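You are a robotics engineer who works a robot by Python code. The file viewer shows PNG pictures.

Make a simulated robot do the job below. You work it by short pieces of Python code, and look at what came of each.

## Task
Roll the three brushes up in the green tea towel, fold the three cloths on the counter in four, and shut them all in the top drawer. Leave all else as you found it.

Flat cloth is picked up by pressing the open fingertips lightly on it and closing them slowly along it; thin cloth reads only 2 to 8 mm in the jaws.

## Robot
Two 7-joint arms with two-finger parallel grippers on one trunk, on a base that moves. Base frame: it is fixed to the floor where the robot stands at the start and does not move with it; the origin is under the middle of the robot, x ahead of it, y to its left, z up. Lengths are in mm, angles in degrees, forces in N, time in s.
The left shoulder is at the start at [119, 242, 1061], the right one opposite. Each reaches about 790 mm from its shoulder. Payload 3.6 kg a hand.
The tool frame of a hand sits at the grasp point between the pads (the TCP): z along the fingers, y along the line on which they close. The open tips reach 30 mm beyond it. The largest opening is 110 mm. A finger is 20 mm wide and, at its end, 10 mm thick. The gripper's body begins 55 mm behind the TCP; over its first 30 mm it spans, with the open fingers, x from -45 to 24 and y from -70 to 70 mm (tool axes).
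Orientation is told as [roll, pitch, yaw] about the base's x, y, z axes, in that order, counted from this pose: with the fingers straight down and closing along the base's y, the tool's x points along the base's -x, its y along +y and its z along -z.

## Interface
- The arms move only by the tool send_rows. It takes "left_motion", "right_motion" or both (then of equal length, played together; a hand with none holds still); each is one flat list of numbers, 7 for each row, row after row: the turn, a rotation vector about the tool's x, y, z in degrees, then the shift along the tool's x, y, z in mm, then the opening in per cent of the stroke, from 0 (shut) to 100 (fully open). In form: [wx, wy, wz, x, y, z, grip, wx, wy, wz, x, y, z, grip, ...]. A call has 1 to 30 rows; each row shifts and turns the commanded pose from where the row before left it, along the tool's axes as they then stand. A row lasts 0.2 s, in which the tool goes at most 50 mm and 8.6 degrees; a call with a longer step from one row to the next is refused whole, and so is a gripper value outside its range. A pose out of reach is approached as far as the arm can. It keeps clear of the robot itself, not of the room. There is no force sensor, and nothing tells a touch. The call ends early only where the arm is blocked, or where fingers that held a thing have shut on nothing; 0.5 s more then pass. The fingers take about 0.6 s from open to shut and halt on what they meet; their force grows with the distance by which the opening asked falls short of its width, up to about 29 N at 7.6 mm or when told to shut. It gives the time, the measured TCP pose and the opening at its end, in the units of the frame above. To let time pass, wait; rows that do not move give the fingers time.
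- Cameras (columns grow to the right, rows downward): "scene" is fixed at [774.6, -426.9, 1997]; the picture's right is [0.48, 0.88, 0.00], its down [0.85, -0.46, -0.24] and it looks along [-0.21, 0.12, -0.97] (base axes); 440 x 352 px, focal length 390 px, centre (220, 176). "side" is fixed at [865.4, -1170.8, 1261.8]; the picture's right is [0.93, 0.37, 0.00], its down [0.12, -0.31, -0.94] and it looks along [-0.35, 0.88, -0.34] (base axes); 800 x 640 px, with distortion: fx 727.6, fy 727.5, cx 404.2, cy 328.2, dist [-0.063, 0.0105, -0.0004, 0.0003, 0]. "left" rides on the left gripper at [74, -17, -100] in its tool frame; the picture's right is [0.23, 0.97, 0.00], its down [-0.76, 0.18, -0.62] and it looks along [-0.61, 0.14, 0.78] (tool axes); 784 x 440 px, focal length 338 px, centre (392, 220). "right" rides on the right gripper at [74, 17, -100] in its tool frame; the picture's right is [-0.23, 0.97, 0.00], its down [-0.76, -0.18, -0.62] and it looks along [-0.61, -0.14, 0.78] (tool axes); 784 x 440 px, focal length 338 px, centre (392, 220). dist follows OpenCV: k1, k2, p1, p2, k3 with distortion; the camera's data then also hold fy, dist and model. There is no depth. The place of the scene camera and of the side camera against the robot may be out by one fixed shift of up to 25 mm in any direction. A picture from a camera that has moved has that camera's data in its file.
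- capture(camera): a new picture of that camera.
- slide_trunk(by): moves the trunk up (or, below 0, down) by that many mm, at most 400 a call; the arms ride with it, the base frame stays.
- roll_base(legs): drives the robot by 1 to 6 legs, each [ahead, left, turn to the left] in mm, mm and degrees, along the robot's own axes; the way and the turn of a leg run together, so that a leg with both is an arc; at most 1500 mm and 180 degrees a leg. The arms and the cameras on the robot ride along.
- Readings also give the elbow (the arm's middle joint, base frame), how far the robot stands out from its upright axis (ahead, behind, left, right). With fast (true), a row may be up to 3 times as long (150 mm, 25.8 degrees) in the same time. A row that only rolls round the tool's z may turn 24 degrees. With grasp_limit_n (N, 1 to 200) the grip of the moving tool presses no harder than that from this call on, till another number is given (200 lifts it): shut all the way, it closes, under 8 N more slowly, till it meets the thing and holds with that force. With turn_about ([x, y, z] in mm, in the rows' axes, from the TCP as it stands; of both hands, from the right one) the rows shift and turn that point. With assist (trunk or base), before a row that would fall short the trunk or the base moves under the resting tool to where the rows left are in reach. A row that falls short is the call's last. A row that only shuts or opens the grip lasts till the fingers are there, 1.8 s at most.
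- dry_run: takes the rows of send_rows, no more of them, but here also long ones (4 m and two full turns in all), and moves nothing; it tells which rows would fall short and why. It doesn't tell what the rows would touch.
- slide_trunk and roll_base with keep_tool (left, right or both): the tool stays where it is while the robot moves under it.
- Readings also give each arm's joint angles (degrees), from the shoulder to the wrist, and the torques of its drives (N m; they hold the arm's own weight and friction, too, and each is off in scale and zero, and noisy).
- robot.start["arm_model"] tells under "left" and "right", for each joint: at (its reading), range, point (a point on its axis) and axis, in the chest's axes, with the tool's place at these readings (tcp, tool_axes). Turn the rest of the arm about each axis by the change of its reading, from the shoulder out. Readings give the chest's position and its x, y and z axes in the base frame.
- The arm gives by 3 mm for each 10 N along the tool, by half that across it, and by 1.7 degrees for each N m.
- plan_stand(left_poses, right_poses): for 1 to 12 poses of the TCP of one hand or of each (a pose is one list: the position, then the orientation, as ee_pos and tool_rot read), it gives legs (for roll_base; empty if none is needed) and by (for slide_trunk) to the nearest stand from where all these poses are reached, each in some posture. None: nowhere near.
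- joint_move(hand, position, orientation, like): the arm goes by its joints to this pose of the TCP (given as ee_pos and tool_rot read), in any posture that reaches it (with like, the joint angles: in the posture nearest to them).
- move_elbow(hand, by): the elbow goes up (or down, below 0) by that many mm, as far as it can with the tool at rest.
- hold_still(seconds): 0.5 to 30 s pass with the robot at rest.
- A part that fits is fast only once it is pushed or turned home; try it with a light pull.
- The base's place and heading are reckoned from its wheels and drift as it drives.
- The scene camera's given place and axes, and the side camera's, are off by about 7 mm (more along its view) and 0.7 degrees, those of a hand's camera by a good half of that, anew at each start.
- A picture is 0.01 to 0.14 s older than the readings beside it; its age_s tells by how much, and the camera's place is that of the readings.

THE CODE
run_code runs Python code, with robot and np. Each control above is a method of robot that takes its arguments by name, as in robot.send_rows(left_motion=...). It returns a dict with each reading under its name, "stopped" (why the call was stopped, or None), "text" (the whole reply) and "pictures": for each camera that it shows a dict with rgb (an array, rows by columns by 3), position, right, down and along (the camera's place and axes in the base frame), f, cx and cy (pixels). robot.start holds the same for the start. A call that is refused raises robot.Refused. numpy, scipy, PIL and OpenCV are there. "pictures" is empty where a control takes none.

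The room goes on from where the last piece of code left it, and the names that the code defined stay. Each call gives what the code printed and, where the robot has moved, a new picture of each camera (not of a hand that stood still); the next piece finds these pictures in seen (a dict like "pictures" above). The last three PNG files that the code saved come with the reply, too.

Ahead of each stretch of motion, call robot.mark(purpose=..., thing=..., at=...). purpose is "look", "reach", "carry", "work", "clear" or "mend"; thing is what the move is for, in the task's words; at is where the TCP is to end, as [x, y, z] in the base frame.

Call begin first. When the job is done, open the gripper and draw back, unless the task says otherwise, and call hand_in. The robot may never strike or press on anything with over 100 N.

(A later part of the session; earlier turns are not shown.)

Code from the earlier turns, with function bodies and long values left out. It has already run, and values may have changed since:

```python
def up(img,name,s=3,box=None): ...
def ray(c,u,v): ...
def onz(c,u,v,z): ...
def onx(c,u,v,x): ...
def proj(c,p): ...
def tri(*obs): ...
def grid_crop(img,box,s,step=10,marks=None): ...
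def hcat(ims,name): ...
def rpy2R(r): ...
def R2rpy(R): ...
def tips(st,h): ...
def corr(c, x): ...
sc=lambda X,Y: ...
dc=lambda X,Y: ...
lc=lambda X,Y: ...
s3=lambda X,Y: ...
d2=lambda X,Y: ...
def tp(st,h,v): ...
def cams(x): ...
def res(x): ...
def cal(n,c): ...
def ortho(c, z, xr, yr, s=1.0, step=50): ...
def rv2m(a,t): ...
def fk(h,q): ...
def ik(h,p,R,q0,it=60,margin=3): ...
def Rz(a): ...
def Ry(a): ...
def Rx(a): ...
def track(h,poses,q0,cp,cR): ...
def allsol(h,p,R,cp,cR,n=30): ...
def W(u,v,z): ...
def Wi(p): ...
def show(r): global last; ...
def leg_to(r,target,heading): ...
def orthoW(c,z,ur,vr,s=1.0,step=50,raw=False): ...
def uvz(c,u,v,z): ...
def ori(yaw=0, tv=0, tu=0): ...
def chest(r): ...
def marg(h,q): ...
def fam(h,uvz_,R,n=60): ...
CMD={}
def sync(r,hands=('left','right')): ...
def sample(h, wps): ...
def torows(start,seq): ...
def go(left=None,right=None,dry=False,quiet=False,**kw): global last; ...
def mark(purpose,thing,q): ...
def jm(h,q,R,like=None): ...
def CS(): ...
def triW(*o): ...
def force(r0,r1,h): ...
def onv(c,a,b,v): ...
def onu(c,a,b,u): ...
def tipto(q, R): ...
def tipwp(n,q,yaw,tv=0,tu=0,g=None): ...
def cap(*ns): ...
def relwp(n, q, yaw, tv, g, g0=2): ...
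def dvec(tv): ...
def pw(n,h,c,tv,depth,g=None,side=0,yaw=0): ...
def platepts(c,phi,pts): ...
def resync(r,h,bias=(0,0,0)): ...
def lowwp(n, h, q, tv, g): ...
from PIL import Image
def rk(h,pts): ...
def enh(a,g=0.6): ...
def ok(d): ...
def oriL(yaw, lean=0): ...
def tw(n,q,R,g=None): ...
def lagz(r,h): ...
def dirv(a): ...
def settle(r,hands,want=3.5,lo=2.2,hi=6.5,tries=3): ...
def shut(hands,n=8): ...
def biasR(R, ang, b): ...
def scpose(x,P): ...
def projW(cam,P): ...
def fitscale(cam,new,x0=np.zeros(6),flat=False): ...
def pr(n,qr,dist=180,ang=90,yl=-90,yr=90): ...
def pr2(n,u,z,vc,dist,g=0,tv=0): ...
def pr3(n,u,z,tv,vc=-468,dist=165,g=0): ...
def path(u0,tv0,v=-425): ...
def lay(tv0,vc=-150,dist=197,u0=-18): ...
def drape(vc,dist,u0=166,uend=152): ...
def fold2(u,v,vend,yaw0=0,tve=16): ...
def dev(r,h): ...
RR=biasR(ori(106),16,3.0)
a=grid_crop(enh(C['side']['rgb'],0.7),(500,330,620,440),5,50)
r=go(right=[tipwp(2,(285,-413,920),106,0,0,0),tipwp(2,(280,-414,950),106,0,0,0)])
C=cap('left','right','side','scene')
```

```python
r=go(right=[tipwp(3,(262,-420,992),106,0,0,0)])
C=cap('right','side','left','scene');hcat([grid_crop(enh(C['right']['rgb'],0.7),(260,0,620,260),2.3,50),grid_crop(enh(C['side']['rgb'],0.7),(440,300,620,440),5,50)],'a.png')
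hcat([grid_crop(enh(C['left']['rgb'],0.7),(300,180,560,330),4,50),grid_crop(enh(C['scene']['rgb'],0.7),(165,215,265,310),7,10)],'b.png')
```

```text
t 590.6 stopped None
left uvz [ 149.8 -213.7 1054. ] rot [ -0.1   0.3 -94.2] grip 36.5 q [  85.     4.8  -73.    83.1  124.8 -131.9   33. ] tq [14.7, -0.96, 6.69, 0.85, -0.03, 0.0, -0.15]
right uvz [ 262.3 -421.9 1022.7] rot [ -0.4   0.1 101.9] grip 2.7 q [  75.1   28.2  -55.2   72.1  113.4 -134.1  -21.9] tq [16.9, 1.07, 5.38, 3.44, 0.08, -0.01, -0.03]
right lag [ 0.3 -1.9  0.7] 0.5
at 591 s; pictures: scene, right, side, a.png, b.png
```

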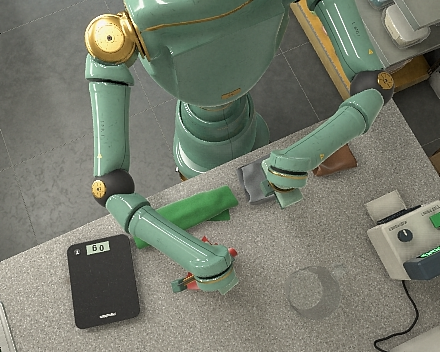

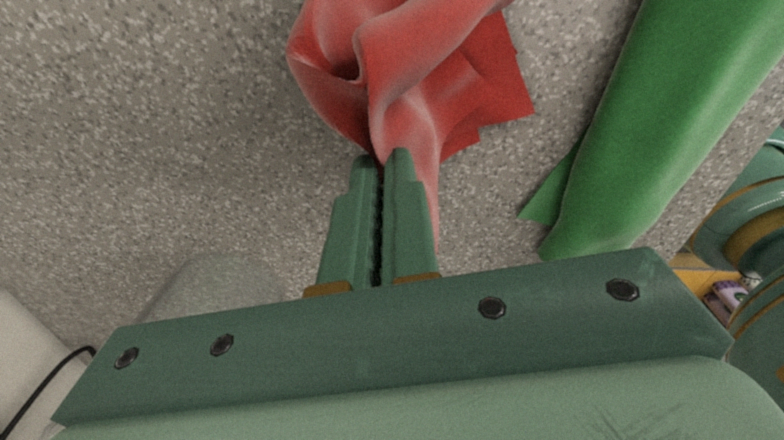

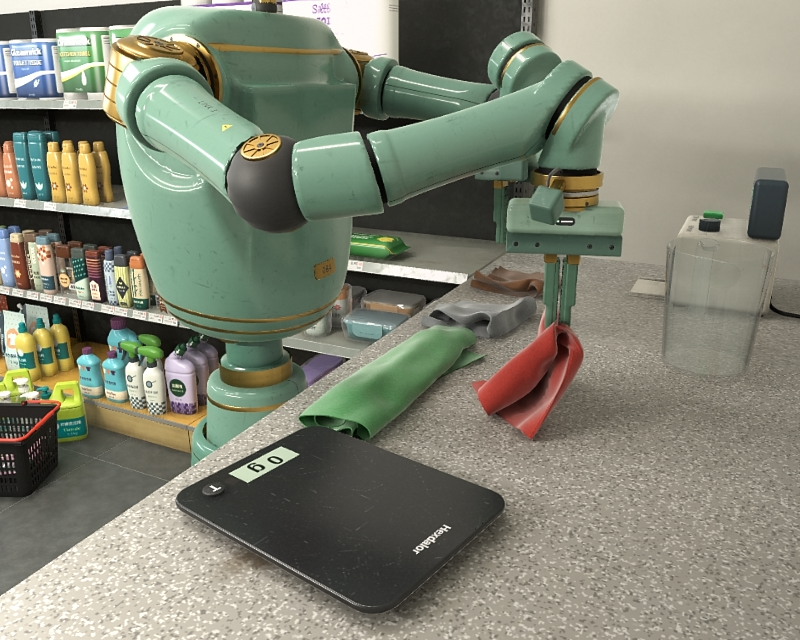

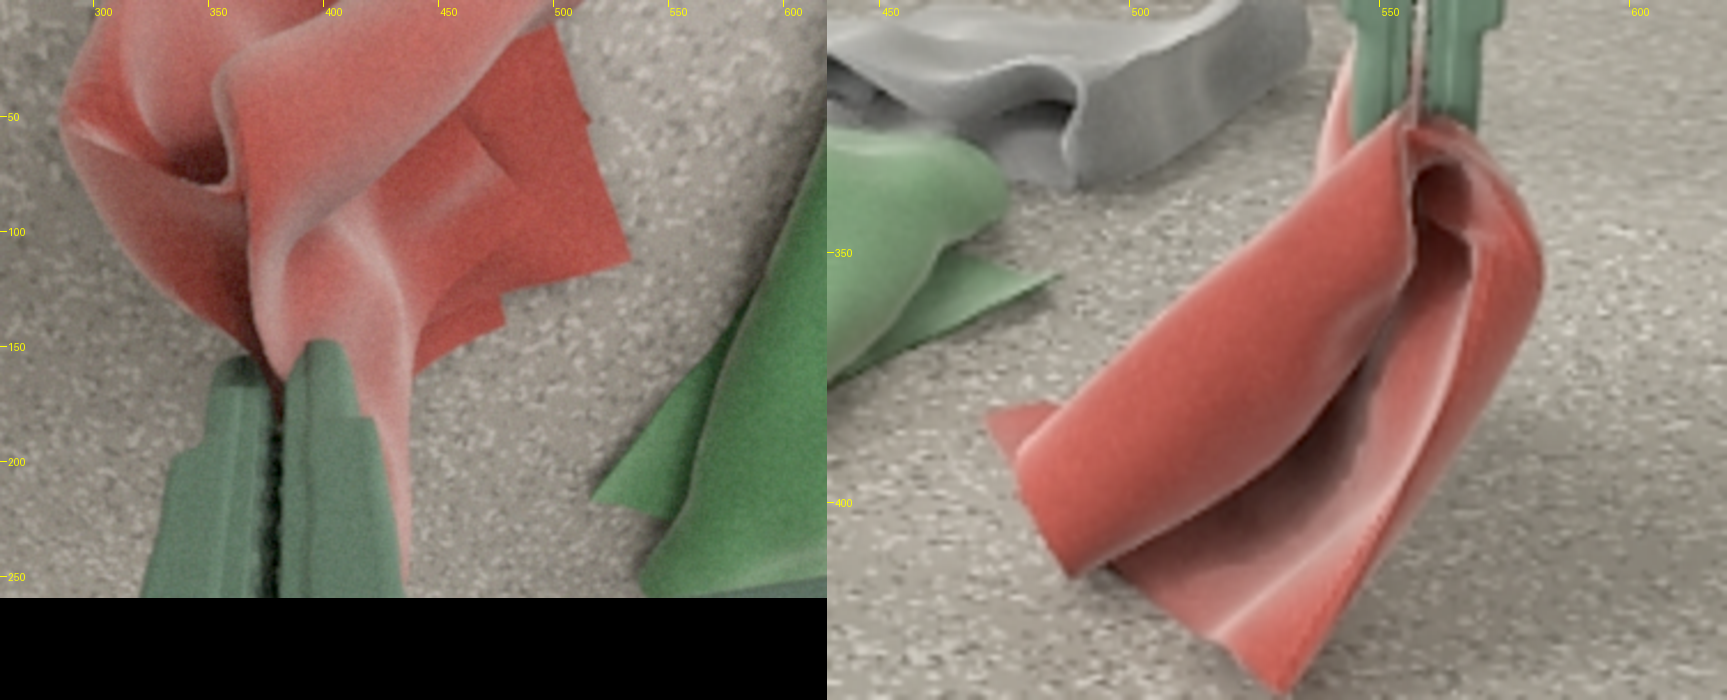

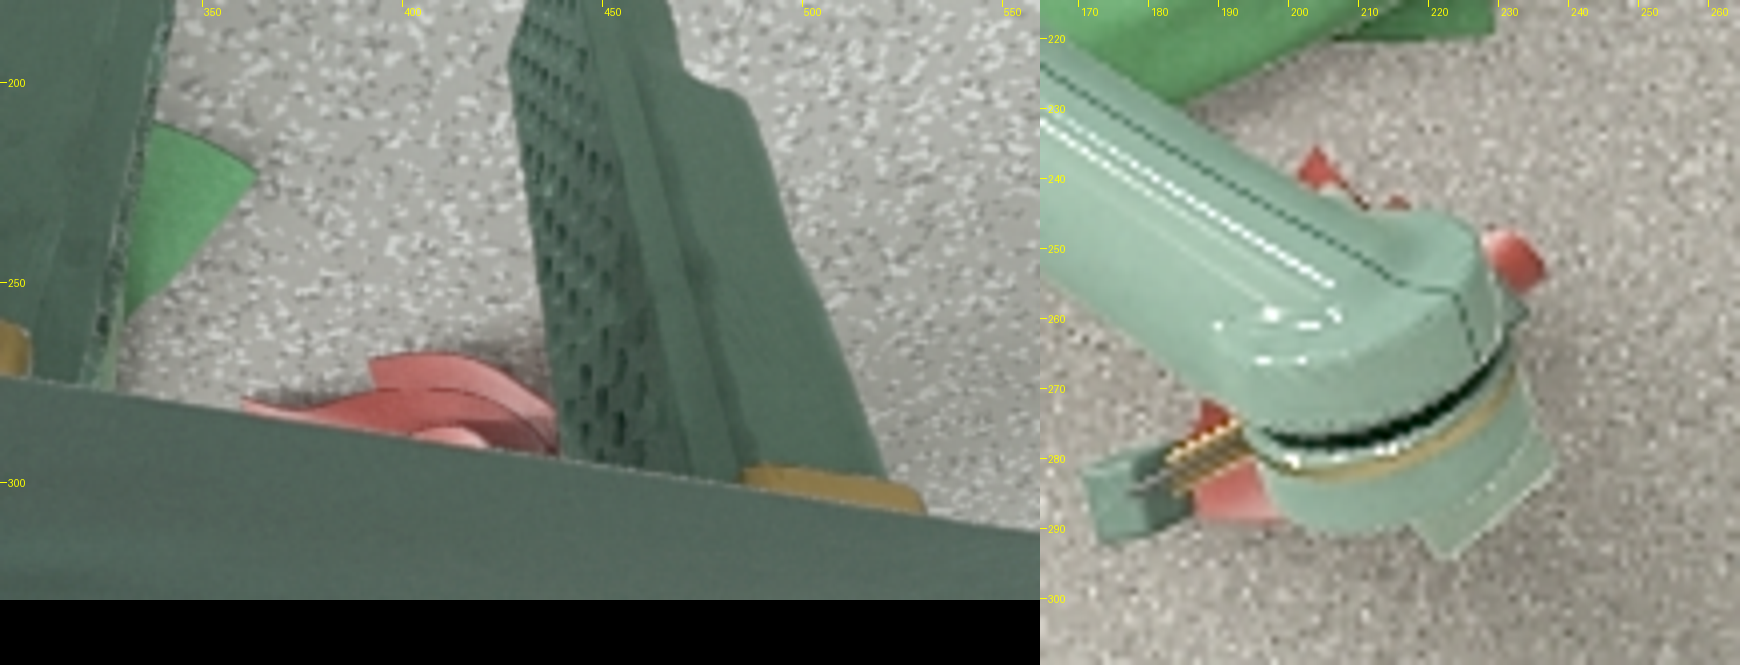

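```python
wr=[tipwp(3,(245,-430,1055),104,0,0,0),tipwp(3,(215,-445,1115),100,0,0,0)]
d=go(right=wr,dry=True)
if ok(d):
    r=go(right=wr)
    C=cap('right','side','left','scene');hcat([grid_crop(enh(C['right']['rgb'],0.7),(260,0,620,260),2.3,50),grid_crop(enh(C['side']['rgb'],0.7),(440,190,600,360),5,50)],'a.png')
    hcat([grid_crop(enh(C['left']['rgb'],0.7),(300,180,560,330),4,50),grid_crop(enh(C['scene']['rgb'],0.7),(165,205,265,300),7,10)],'b.png')
```

```text
right rows 6 max turn 1.3 max step 26.6
every row is in reach
t 592.3 stopped None
left uvz [ 149.9 -213.6 1053.9] rot [ -0.1   0.3 -94.3] grip 36.5 q [  85.1    4.8  -73.    83.2  125.  -131.9   33.1] tq [15.08, -0.95, 6.41, 0.74, -0.03, -0.02, -0.14]
right uvz [ 214.3 -445.8 1145.6] rot [-0.2 -0.2 95.8] grip 2.7 q [  96.    40.4  -70.2   84.6  142.4 -140.7   -1.6] tq [14.58, 0.08, 6.5, 0.26, 0.1, -0.02, -0.03]
right lag [-0.7 -0.8  0.6] 0.3
at 594 s; pictures: scene, right, side, a.png, b.png
```

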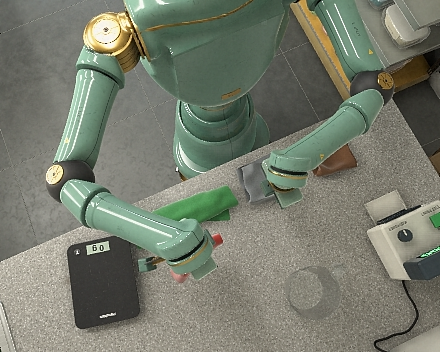

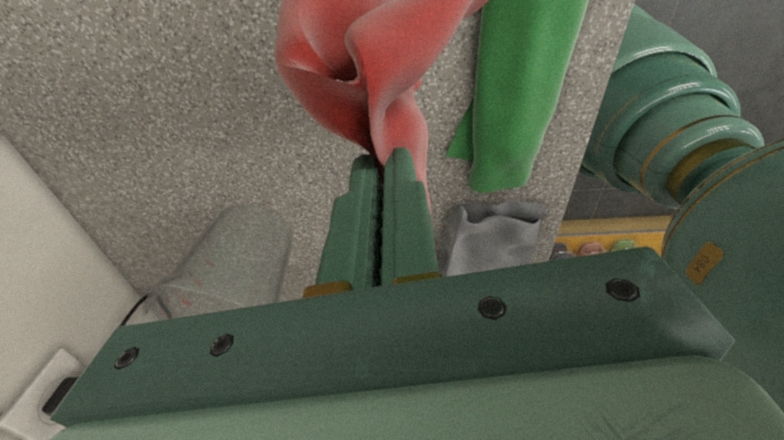

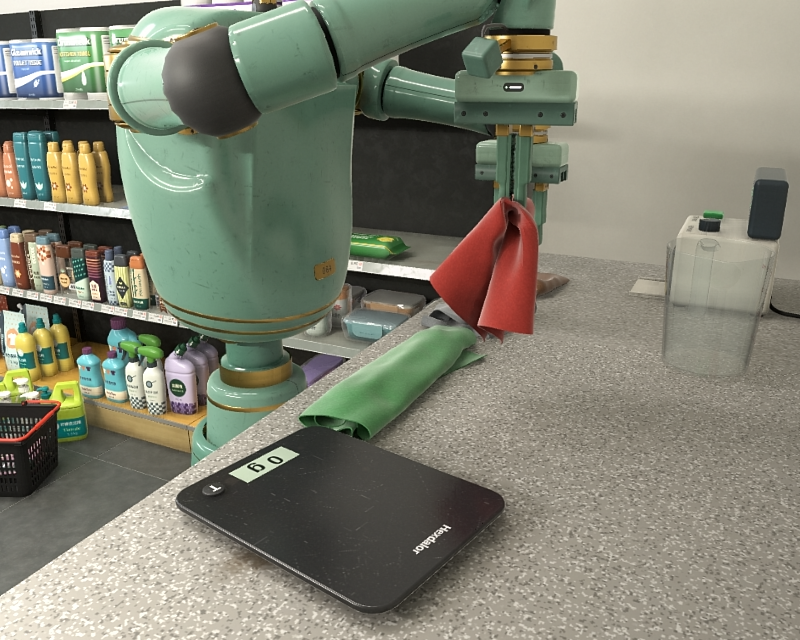

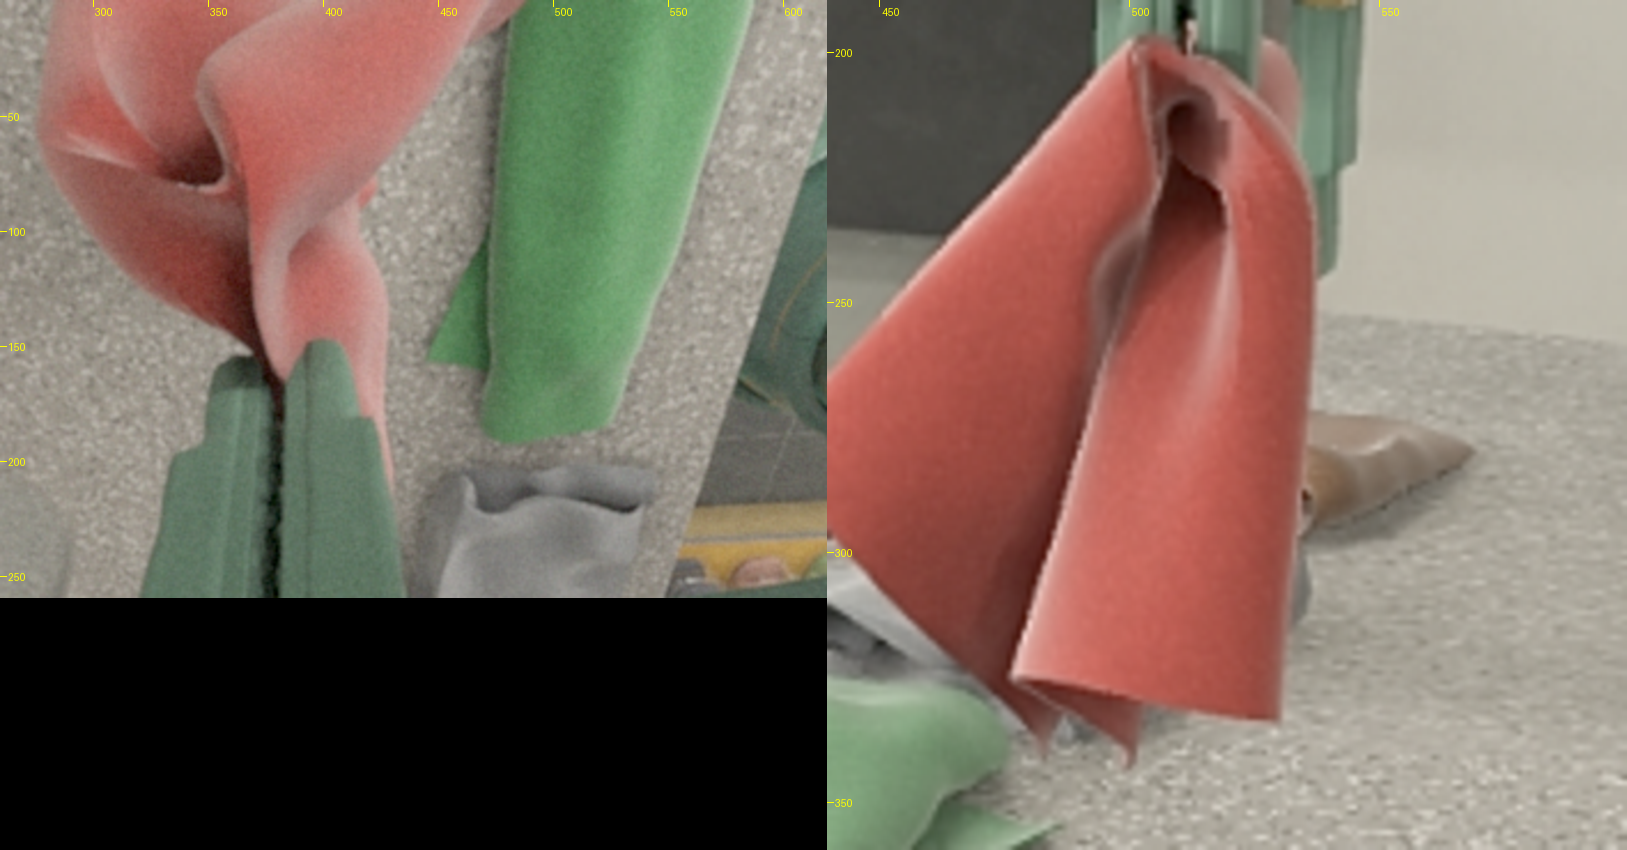

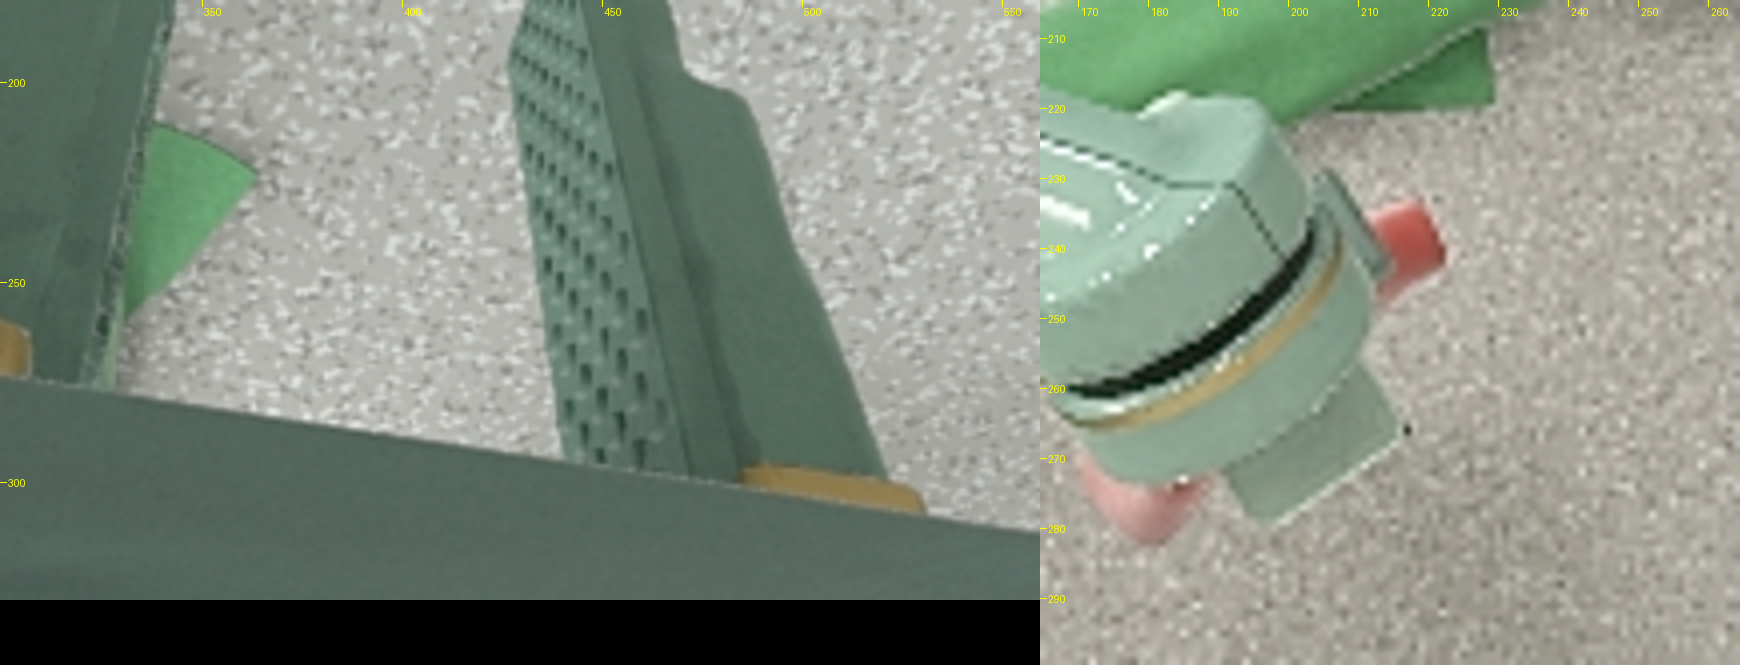

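```python
c=C['side']
O=onv(c,508,203,-505);print(O)
for p in [(483,341),(500,343),(476,325),(530,333),(430,278)]:
    for v in (-380,-420,-460,-500,-540):
        q=onv(c,*p,v);print(p,q,round(np.linalg.norm(q-O)))
grid_crop(enh(C['side']['rgb'],0.7),(410,180,570,360),6,10).save('a.png')
grid_crop(enh(C['right']['rgb'],0.7),(260,0,520,220),4,20).save('b.png')
```

```text
[ 225.3 -505.  1127.8]
(483, 341) [ 161.5 -380.   942.3] 233
(483, 341) [ 175.5 -420.   957.9] 196
(483, 341) [ 189.5 -460.   973.5] 165
(483, 341) [ 203.5 -500.   989.1] 140
(483, 341) [ 217.5 -540.  1004.8] 128
(500, 343) [ 182.4 -380.   943. ] 227
(500, 343) [ 195.3 -420.   958.6] 192
(500, 343) [ 208.2 -460.   974.2] 161
(500, 343) [ 221.1 -500.   989.8] 138
(500, 343) [ 234.  -540.  1005.4] 128
(476, 325) [ 152.2 -380.   960.8] 221
(476, 325) [ 166.7 -420.   975.4] 184
(476, 325) [ 181.2 -460.   990.1] 151
(476, 325) [ 195.7 -500.  1004.7] 127
(476, 325) [ 210.2 -540.  1019.4] 115
(530, 333) [ 217.4 -380.   960.5] 209
(530, 333) [ 228.4 -420.   975.2] 175
(530, 333) [ 239.5 -460.   989.9] 146
(530, 333) [ 250.6 -500.  1004.5] 126
(530, 333) [ 261.6 -540.  1019.2] 120
(430, 278) [  93.2 -380.  1011. ] 216
(430, 278) [ 110.8 -420.  1023. ] 177
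(430, 278) [ 128.4 -460.  1035. ] 141
(430, 278) [ 146.1 -500.  1047. ] 113
(430, 278) [ 163.7 -540.  1059. ] 99
at 594 s; pictures: a.png, b.png
```

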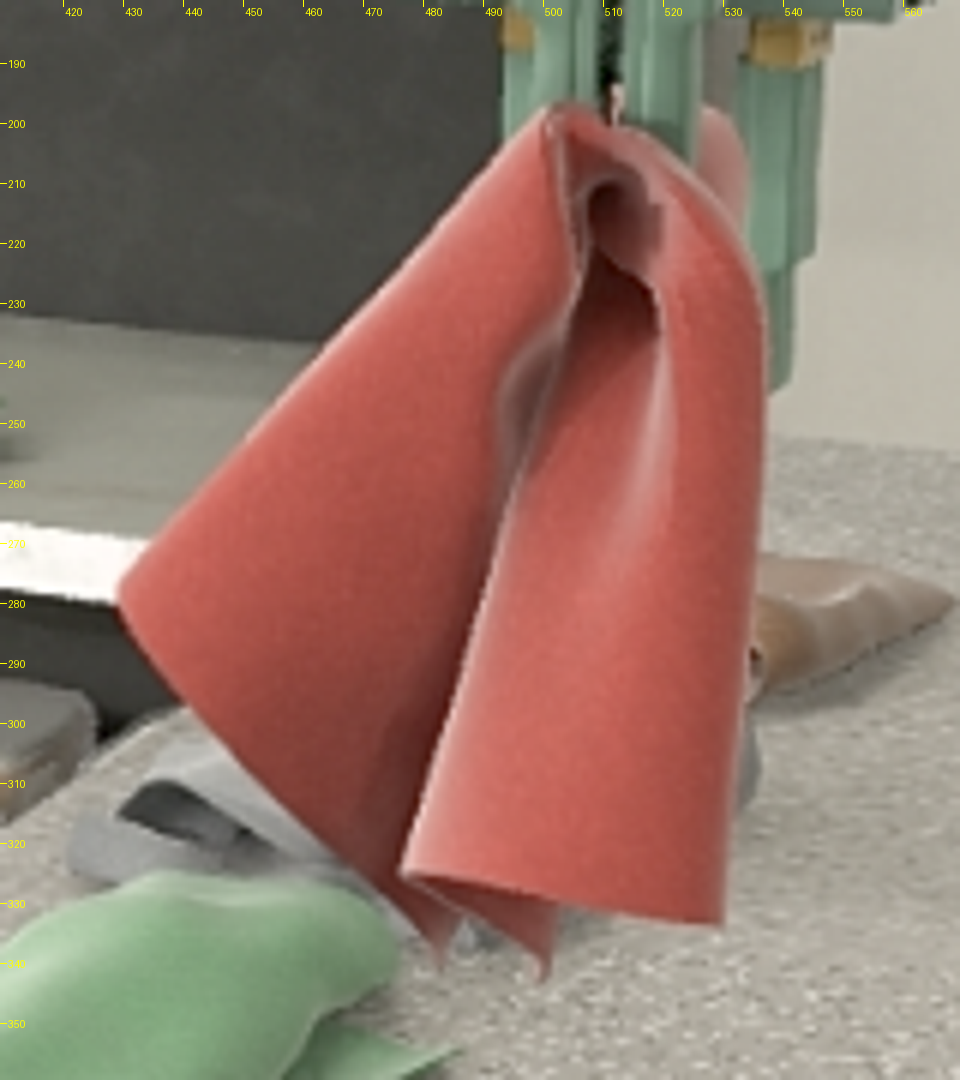

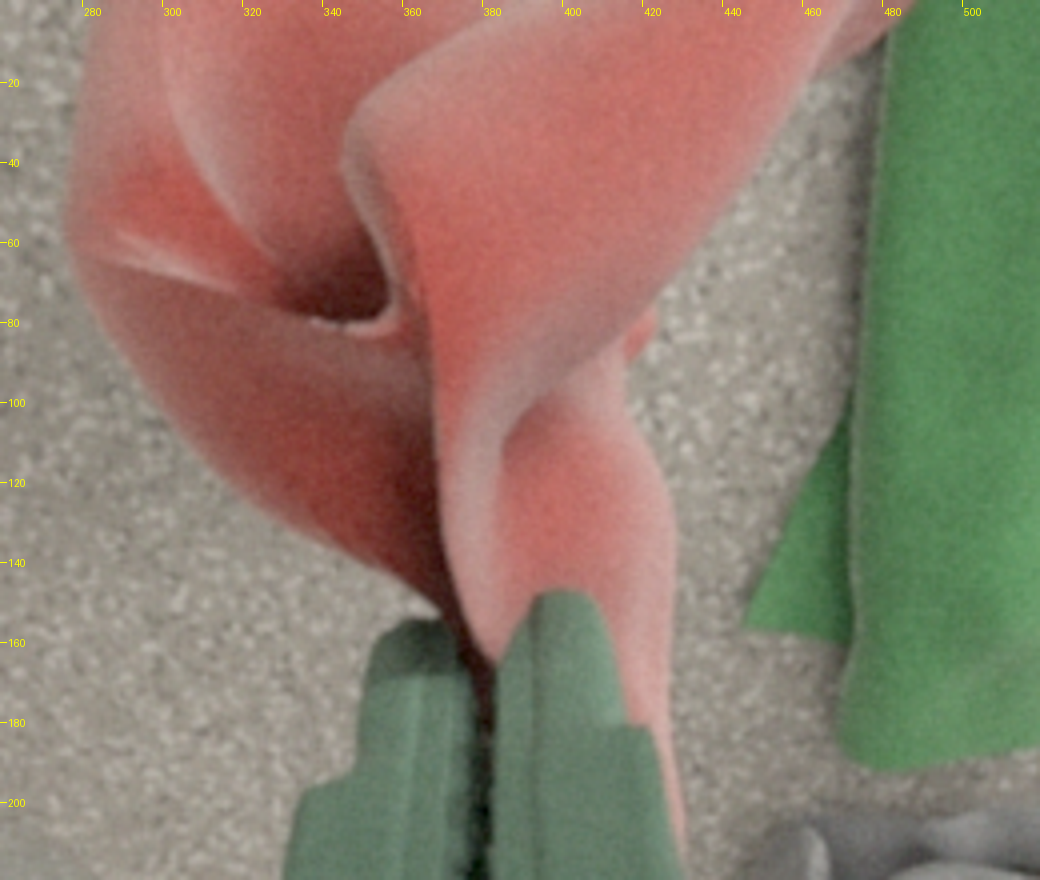

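```python
mark('mend','red cloth',(280,-465,952))
wr=[tipwp(7,(243,-322,1085),50,0,0,0),tipwp(2,(246,-335,1052),45,0,0,0),tipwp(3,(257,-385,1008),45,0,0,0),tipwp(3,(270,-432,962),45,0,0,0),tipwp(3,(280,-472,924),45,0,0,0)]
wl=[tipwp(4,(140,-100,1050),-90,0,0,20)]
d=go(left=wl,right=wr,dry=True)
if ok(d):
    r=go(left=wl,right=wr)
    C=cap('right','side','left','scene')
    hcat([orthoW(C['scene'],912,(100,360),(-600,-260),2.5,20),grid_crop(enh(C['side']['rgb'],0.7),(440,320,620,460),5,50)],'a.png')
```

```text
left rows 18 max turn 0.1 max step 36.8
right rows 18 max turn 7.1 max step 24.5
every row is in reach
t 597.7 stopped None
left uvz [ 140.1 -100.5 1079.8] rot [  0.1   0.1 -94.2] grip 20.5 q [  87.1   25.   -71.7  100.6  133.7 -133.8   32.8] tq [14.27, 0.13, 7.0, -0.05, 0.03, -0.02, -0.11]
right uvz [ 280.7 -472.5  954.4] rot [-0.2 -0.2 40.7] grip 2.7 q [  80.5   32.9  -76.8   61.2  109.5 -105.7   15.7] tq [15.79, 1.85, 5.72, 1.53, -0.09, 0.06, 0.11]
left lag [ 0.1 -0.5 -0.2] 0.2
right lag [ 0.7 -0.5  0.4] 0.3
at 598 s; pictures: scene, right, left, side, a.png
```

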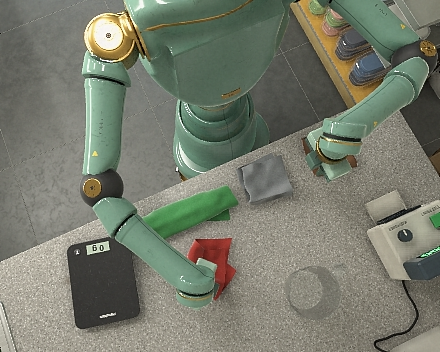

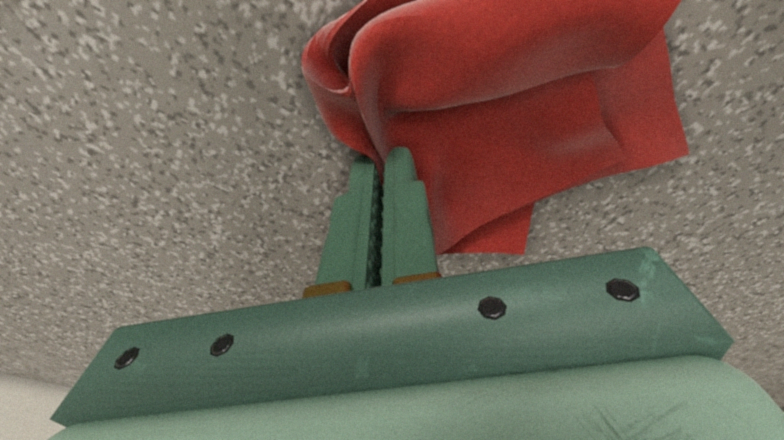

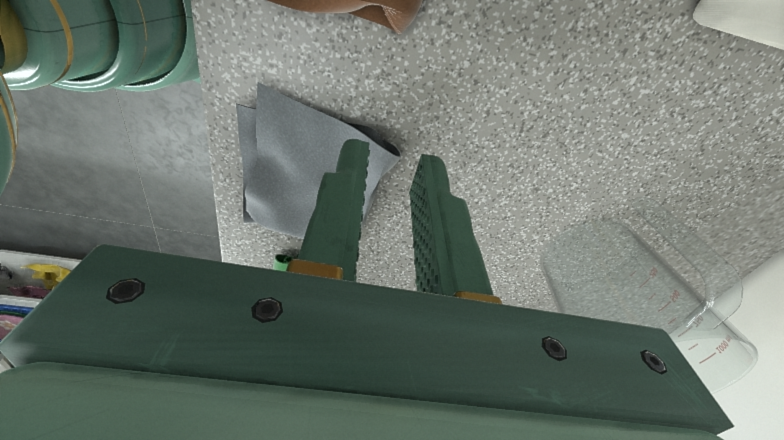

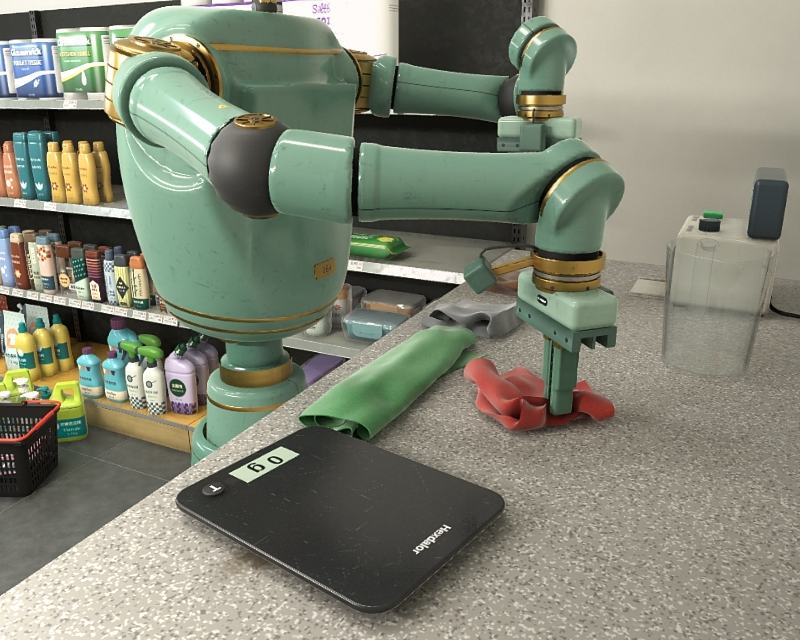

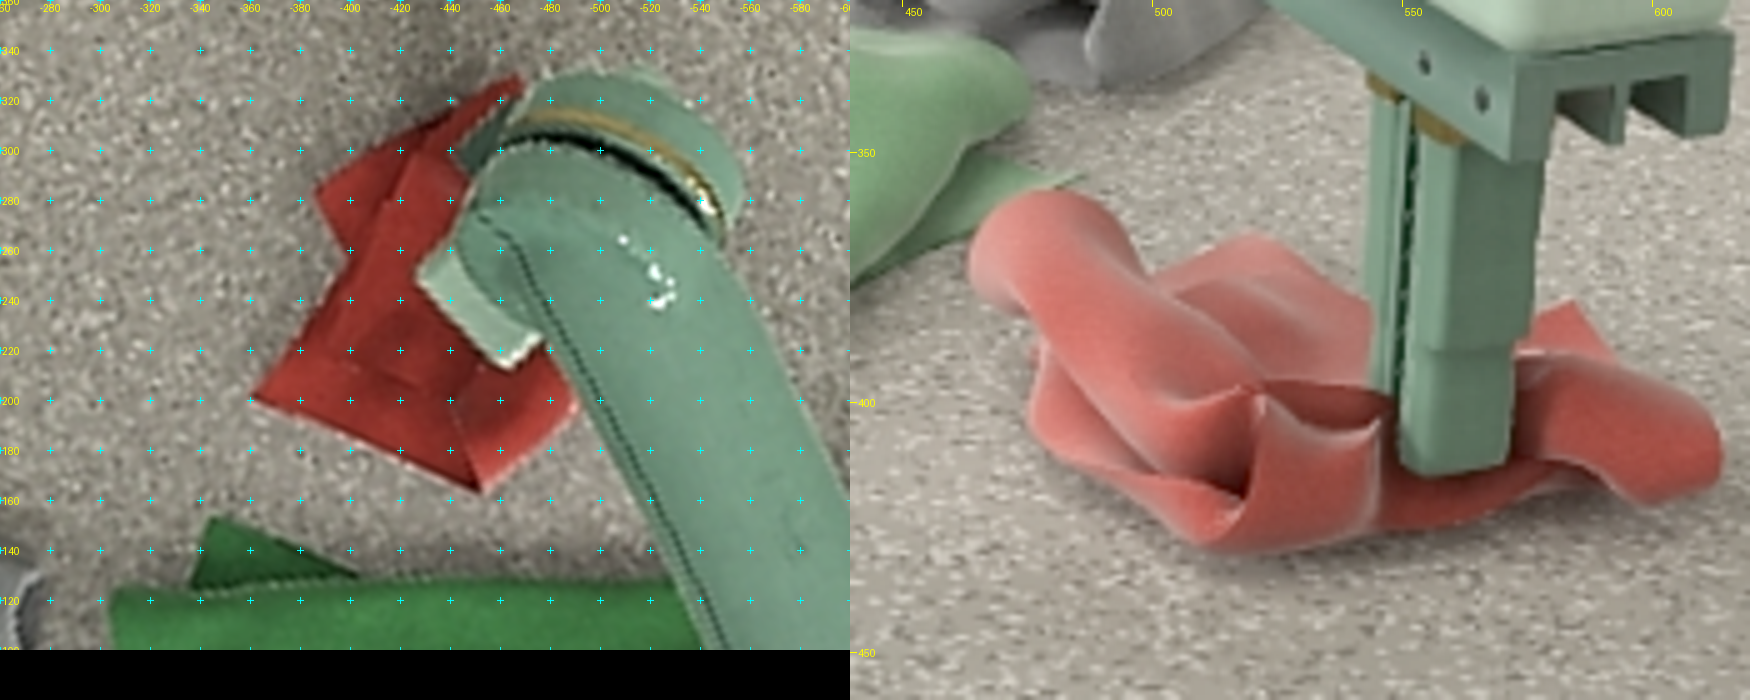

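```python
mark('clear','red cloth',(220,-450,1075))
wr=[tipwp(3,(286,-478,924),45,0,0,28),tipwp(2,(286,-478,962),48,0,0,32),tipwp(6,(225,-450,1045),90,0,0,40)]
d=go(right=wr,dry=True)
if ok(d):
    r=go(right=wr)
    C=cap('right','side','left','scene')
    hcat([orthoW(C['right'],913,(120,360),(-560,-300),3.2,20),grid_crop(enh(C['side']['rgb'],0.7),(440,330,640,450),4.5,50)],'a.png')
```

```text
right rows 11 max turn 7.0 max step 22.1
every row is in reach
t 600.6 stopped None
left uvz [ 140.  -100.4 1079.8] rot [  0.1   0.1 -94.2] grip 20.5 q [  87.1   25.   -71.7  100.6  133.7 -133.8   32.8] tq [14.41, 0.24, 7.08, 0.09, 0.02, -0.03, -0.13]
right uvz [ 224.7 -451.6 1075.7] rot [-0.5 -0.1 85.9] grip 39.7 q [  89.3   41.7  -73.2   84.8  128.  -126.3   -3.6] tq [15.55, 0.88, 6.26, 0.44, 0.14, -0.07, 0.04]
right lag [-0.3 -1.6  0.7] 0.5
at 601 s; pictures: scene, right, side, a.png
```

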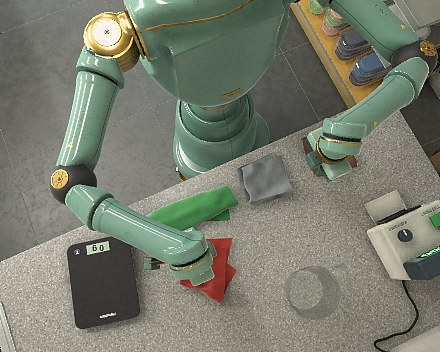

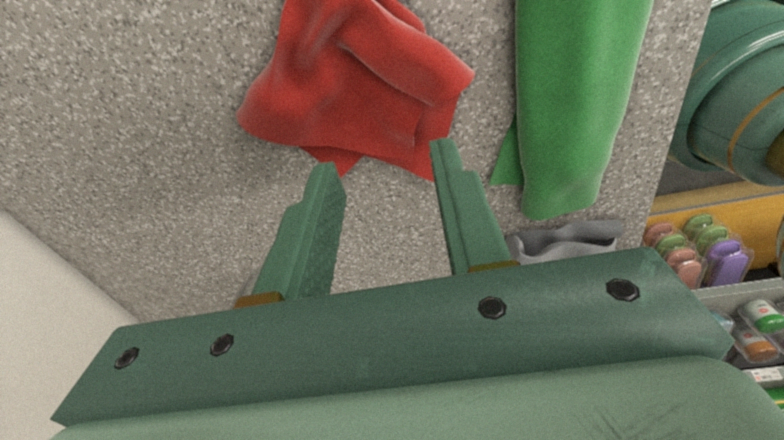

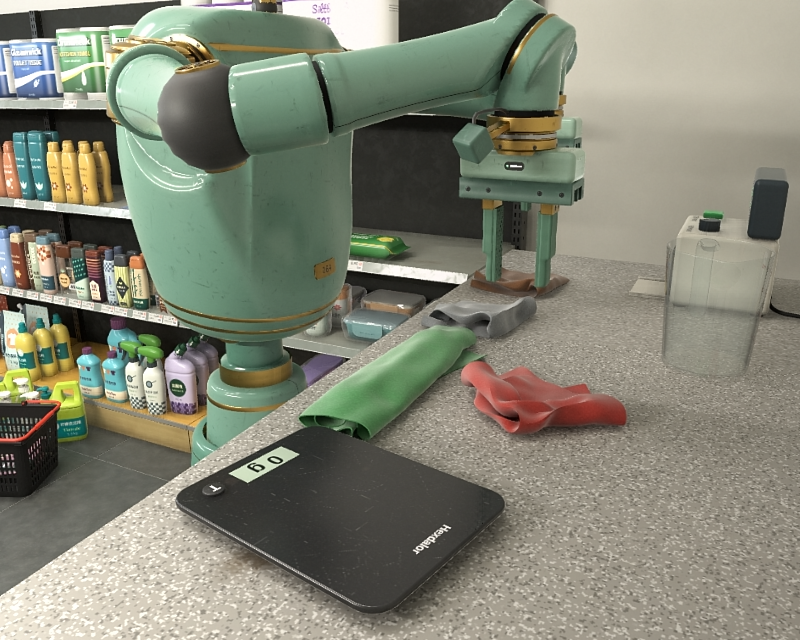

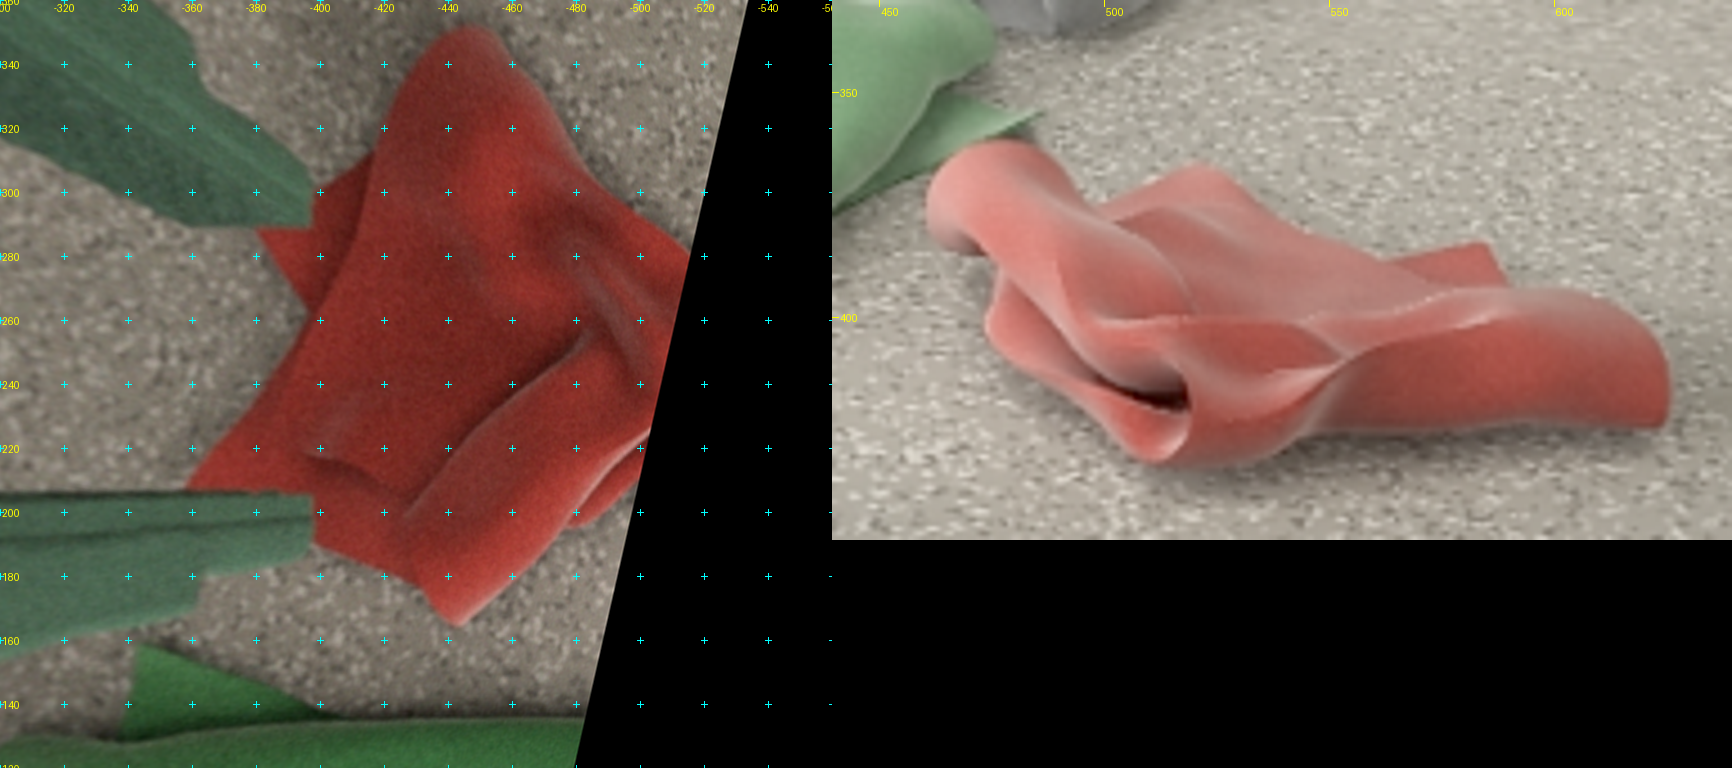

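```python
mark('reach','top drawer',(-10,-30,800))
leg=leg_to(r,W(-455,-315,0)[:2],-4.28);print(leg)
r=robot.roll_base(legs=[leg]);print(r['stopped'],r['robot x, y, heading'],Wi([*r['robot x, y, heading'][:2],0]));show(r)
r=robot.capture(camera='left');show(r)
C=cap('right','side','left','scene')
```

```text
[-137.78312936170667, -122.18593873835202, -0.08000000000000007]
None [47.5, -280.9, -4.2] [-454.5 -315.7    0. ]
t 602.7 stopped None
left uvz [   1.6 -224.8 1080.2] rot [  0.2   0.1 -94.3] grip 20.5 q [  87.2   25.   -71.7  100.6  133.7 -133.8   32.8] tq [13.72, 0.15, 6.92, -0.03, -0.04, -0.06, -0.15]
right uvz [  85.9 -575.9 1075.6] rot [-0.5 -0.1 85.7] grip 39.7 q [  89.3   41.6  -73.3   84.6  128.  -126.3   -3.5] tq [15.07, 1.31, 6.53, 1.33, -0.06, 0.11, -0.03]
Traceback (most recent call last):
  File "code187", line 4, in <module>
    r=robot.capture(camera='left');show(r)
                                   ~~~~^^^
  File "code8", line 8, in show
    print('t',r['t'],'stopped',r['stopped'])
              ~^^^^^
KeyError: 't'
at 603 s; pictures: scene, right, left, side
```

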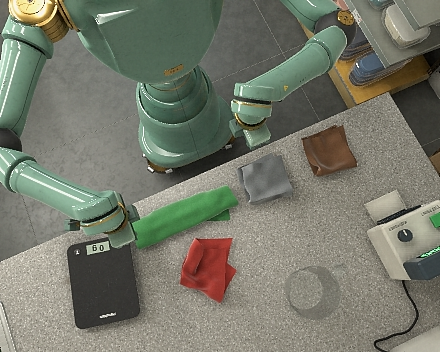

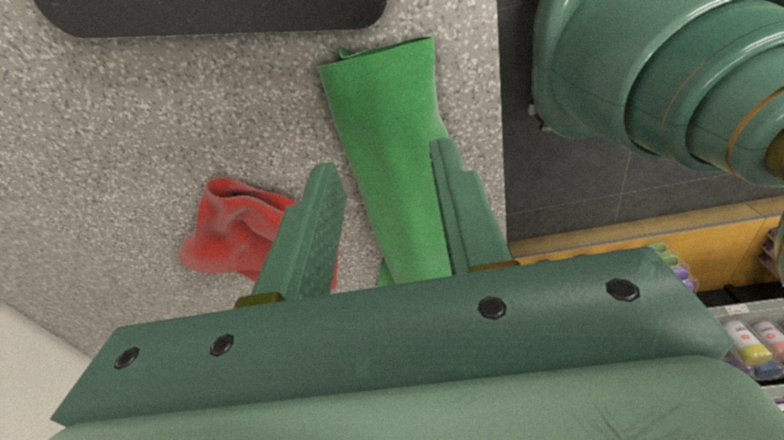

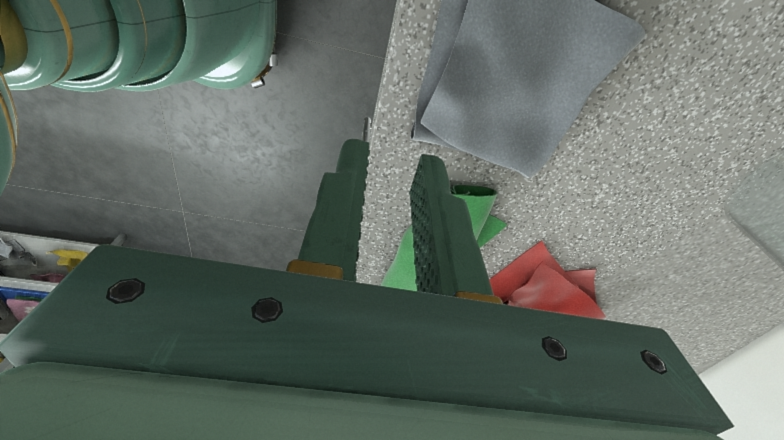

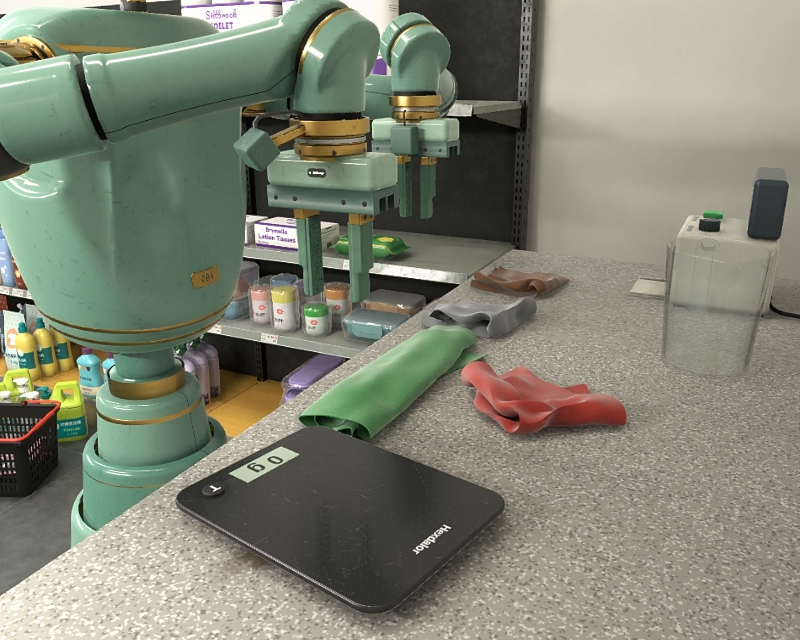

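```python
for h in CMD: CMD[h]=(CMD[h][0]+np.array([47.5-193.4,-280.9+168.6,0]),CMD[h][1],CMD[h][2])
print(Wi(CMD['left'][0]),Wi(CMD['right'][0]))
C=cap('right','side','left','scene')
c=C['side'];B=W(-454.5,-315.7,0)
def prof(a,b):
    o,d=ray(c,a,b);t=((B-o)[:2]@d[:2])/(d[:2]@d[:2]);p=o+t*d;return round(np.linalg.norm((p-B)[:2])),round(p[2])
for p in [(243,200),(236,290),(222,315),(200,335),(175,352),(183,378),(198,385),(206,420),(215,445),(226,440)]: print(p,prof(*p))
wl=[tipwp(6,(-80,-110,985),-90,-20,0,40),tipwp(6,(-75,-35,860),-90,-60,0,45),tipwp(3,(-50,-30,815),-90,-65,0,45)]
d=go(left=wl,dry=True)
wl2=wl+[tipwp(3,(14,-30,785),-90,-65,0,45),tipwp(6,(-130,-30,782),-90,-55,0,0),tipwp(8,(-290,-30,780),-90,-40,0,0)]
d=go(left=wl2,dry=True)
```

```text
[   2.9 -222.9 1080. ] [  87.9 -572.9 1075. ]
(243, 200) (181, 1051)
(236, 290) (158, 901)
(222, 315) (132, 859)
(200, 335) (92, 826)
(175, 352) (48, 799)
(183, 378) (56, 751)
(198, 385) (80, 735)
(206, 420) (87, 667)
(215, 445) (97, 616)
(226, 440) (117, 624)
left rows 15 max turn 6.7 max step 33.4
left hand would fall short: row 7, 8, 9, 10, 11, 12, 13 (row 7: joint 4 at its end (1 is at the shoulder); short by 17.0 mm and 5.0 degrees; another posture of the arm reaches the last pose; with assist the robot looks for a place from which the rows are in reach)
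left rows 32 max turn 6.7 max step 33.4
left hand would fall short: row 4, 5, 6, 7 (row 4: joint 4 at its end (1 is at the shoulder); short by 42.0 mm and 11.0 degrees; another posture of the arm reaches the last pose; with assist the robot looks for a place from which the rows are in reach)
at 603 s; pictures: scene, side
```

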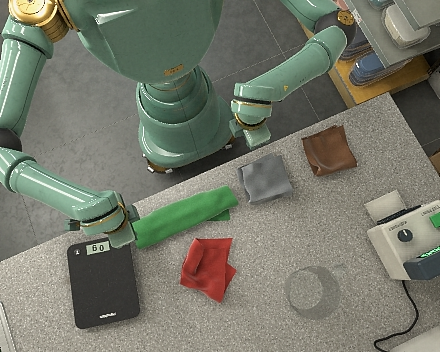

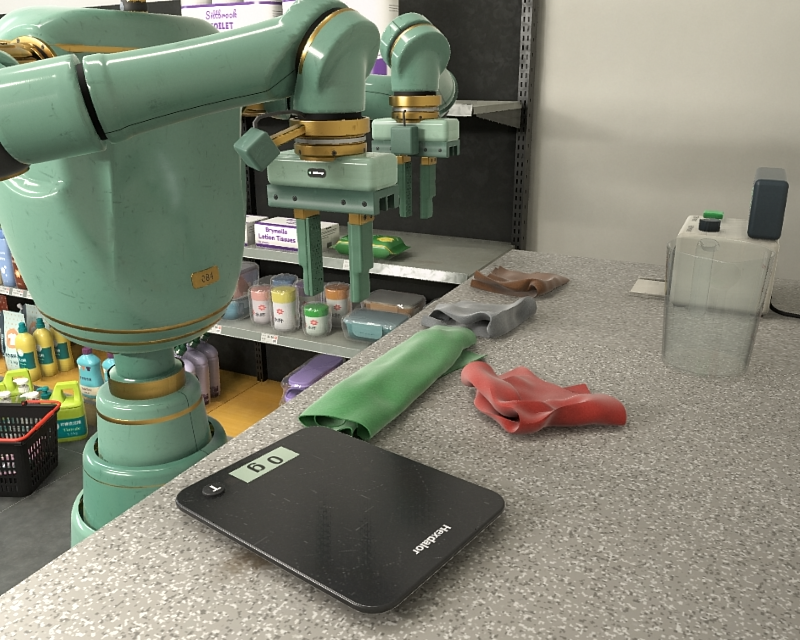

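```python
wl=[tipwp(5,(-55,-140,950),-90,-4,0,40),tipwp(5,(-62,-60,855),-90,-36,0,45),tipwp(4,(-50,-30,815),-90,-63,0,45)]
d=go(left=wl,dry=True)
wl2=wl+[tipwp(3,(14,-30,785),-90,-63,0,45),tipwp(6,(-130,-30,782),-90,-55,0,0),tipwp(7,(-290,-30,780),-90,-40,0,0)]
d=go(left=wl2,dry=True)
```

```text
left rows 14 max turn 6.8 max step 34.9
every row is in reach
left rows 30 max turn 6.8 max step 34.9
every row is in reach
at 603 s; pictures: scene, side
```

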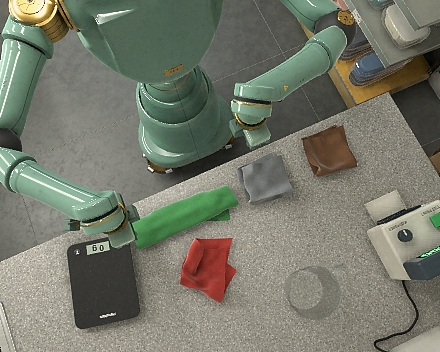

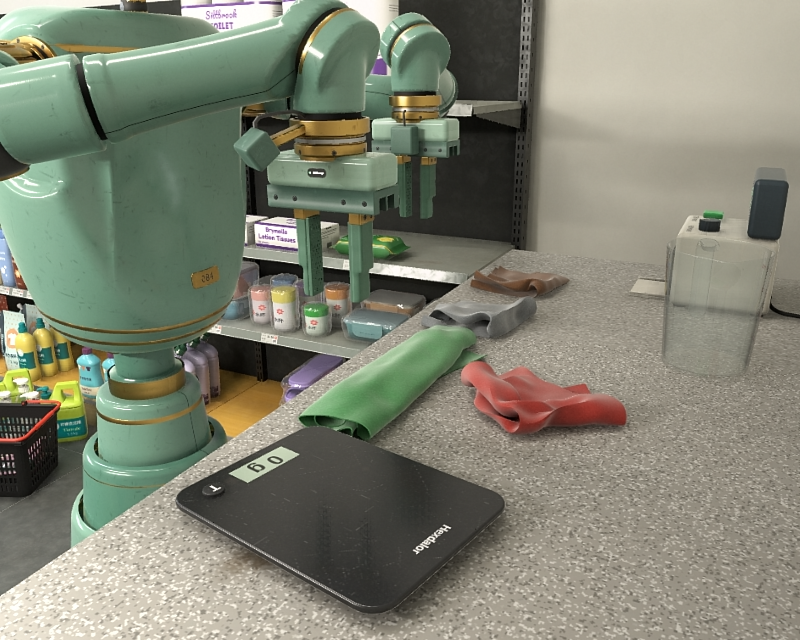

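```python
r=go(left=wl[:2]);Ca=cap('left')
r=go(left=wl[2:]);Cb=cap('left')
Image.fromarray(enh(Ca['left']['rgb'],0.7)).resize((1568,880)).save('a.png')
Image.fromarray(enh(Cb['left']['rgb'],0.7)).resize((1568,880)).save('b.png')
print(Wi(r['left_elbow']))
```

```text
t 605.1 stopped None
left uvz [-80.9 -61.5 878.7] rot [ 36.    0.  -94.2] grip 43.5 q [ 27.5  62.4 -62.2 134.4  35.2 -85.    8.6] tq [6.11, 6.41, 4.97, 3.58, -0.4, -0.22, -0.13]
right uvz [  86.7 -575.6 1075.3] rot [-0.4 -0.1 85.7] grip 39.7 q [  89.4   41.6  -73.3   84.7  128.1 -126.3   -3.5] tq [15.26, 0.85, 6.62, 1.14, 0.01, 0.01, 0.02]
left lag [-1.3 -1.5 -0.6] 0.1
t 606.5 stopped None
left uvz [-77.6 -31.5 827.7] rot [ 63.2   0.  -94.2] grip 43.5 q [ 10.4  60.6 -64.5 119.  -26.3 -66.   31.3] tq [3.8, 7.36, 4.12, 4.1, -0.7, -0.46, -0.13]
right uvz [  86.6 -575.6 1075.3] rot [-0.5 -0.1 85.7] grip 39.7 q [  89.4   41.6  -73.3   84.7  128.1 -126.3   -3.5] tq [15.13, 0.67, 6.73, 0.96, 0.02, 0.0, 0.05]
left lag [-0.8 -1.5 -0.9] 0.2
[-374.   184.6 1057.9]
at 607 s; pictures: scene, left, side, a.png, b.png
```

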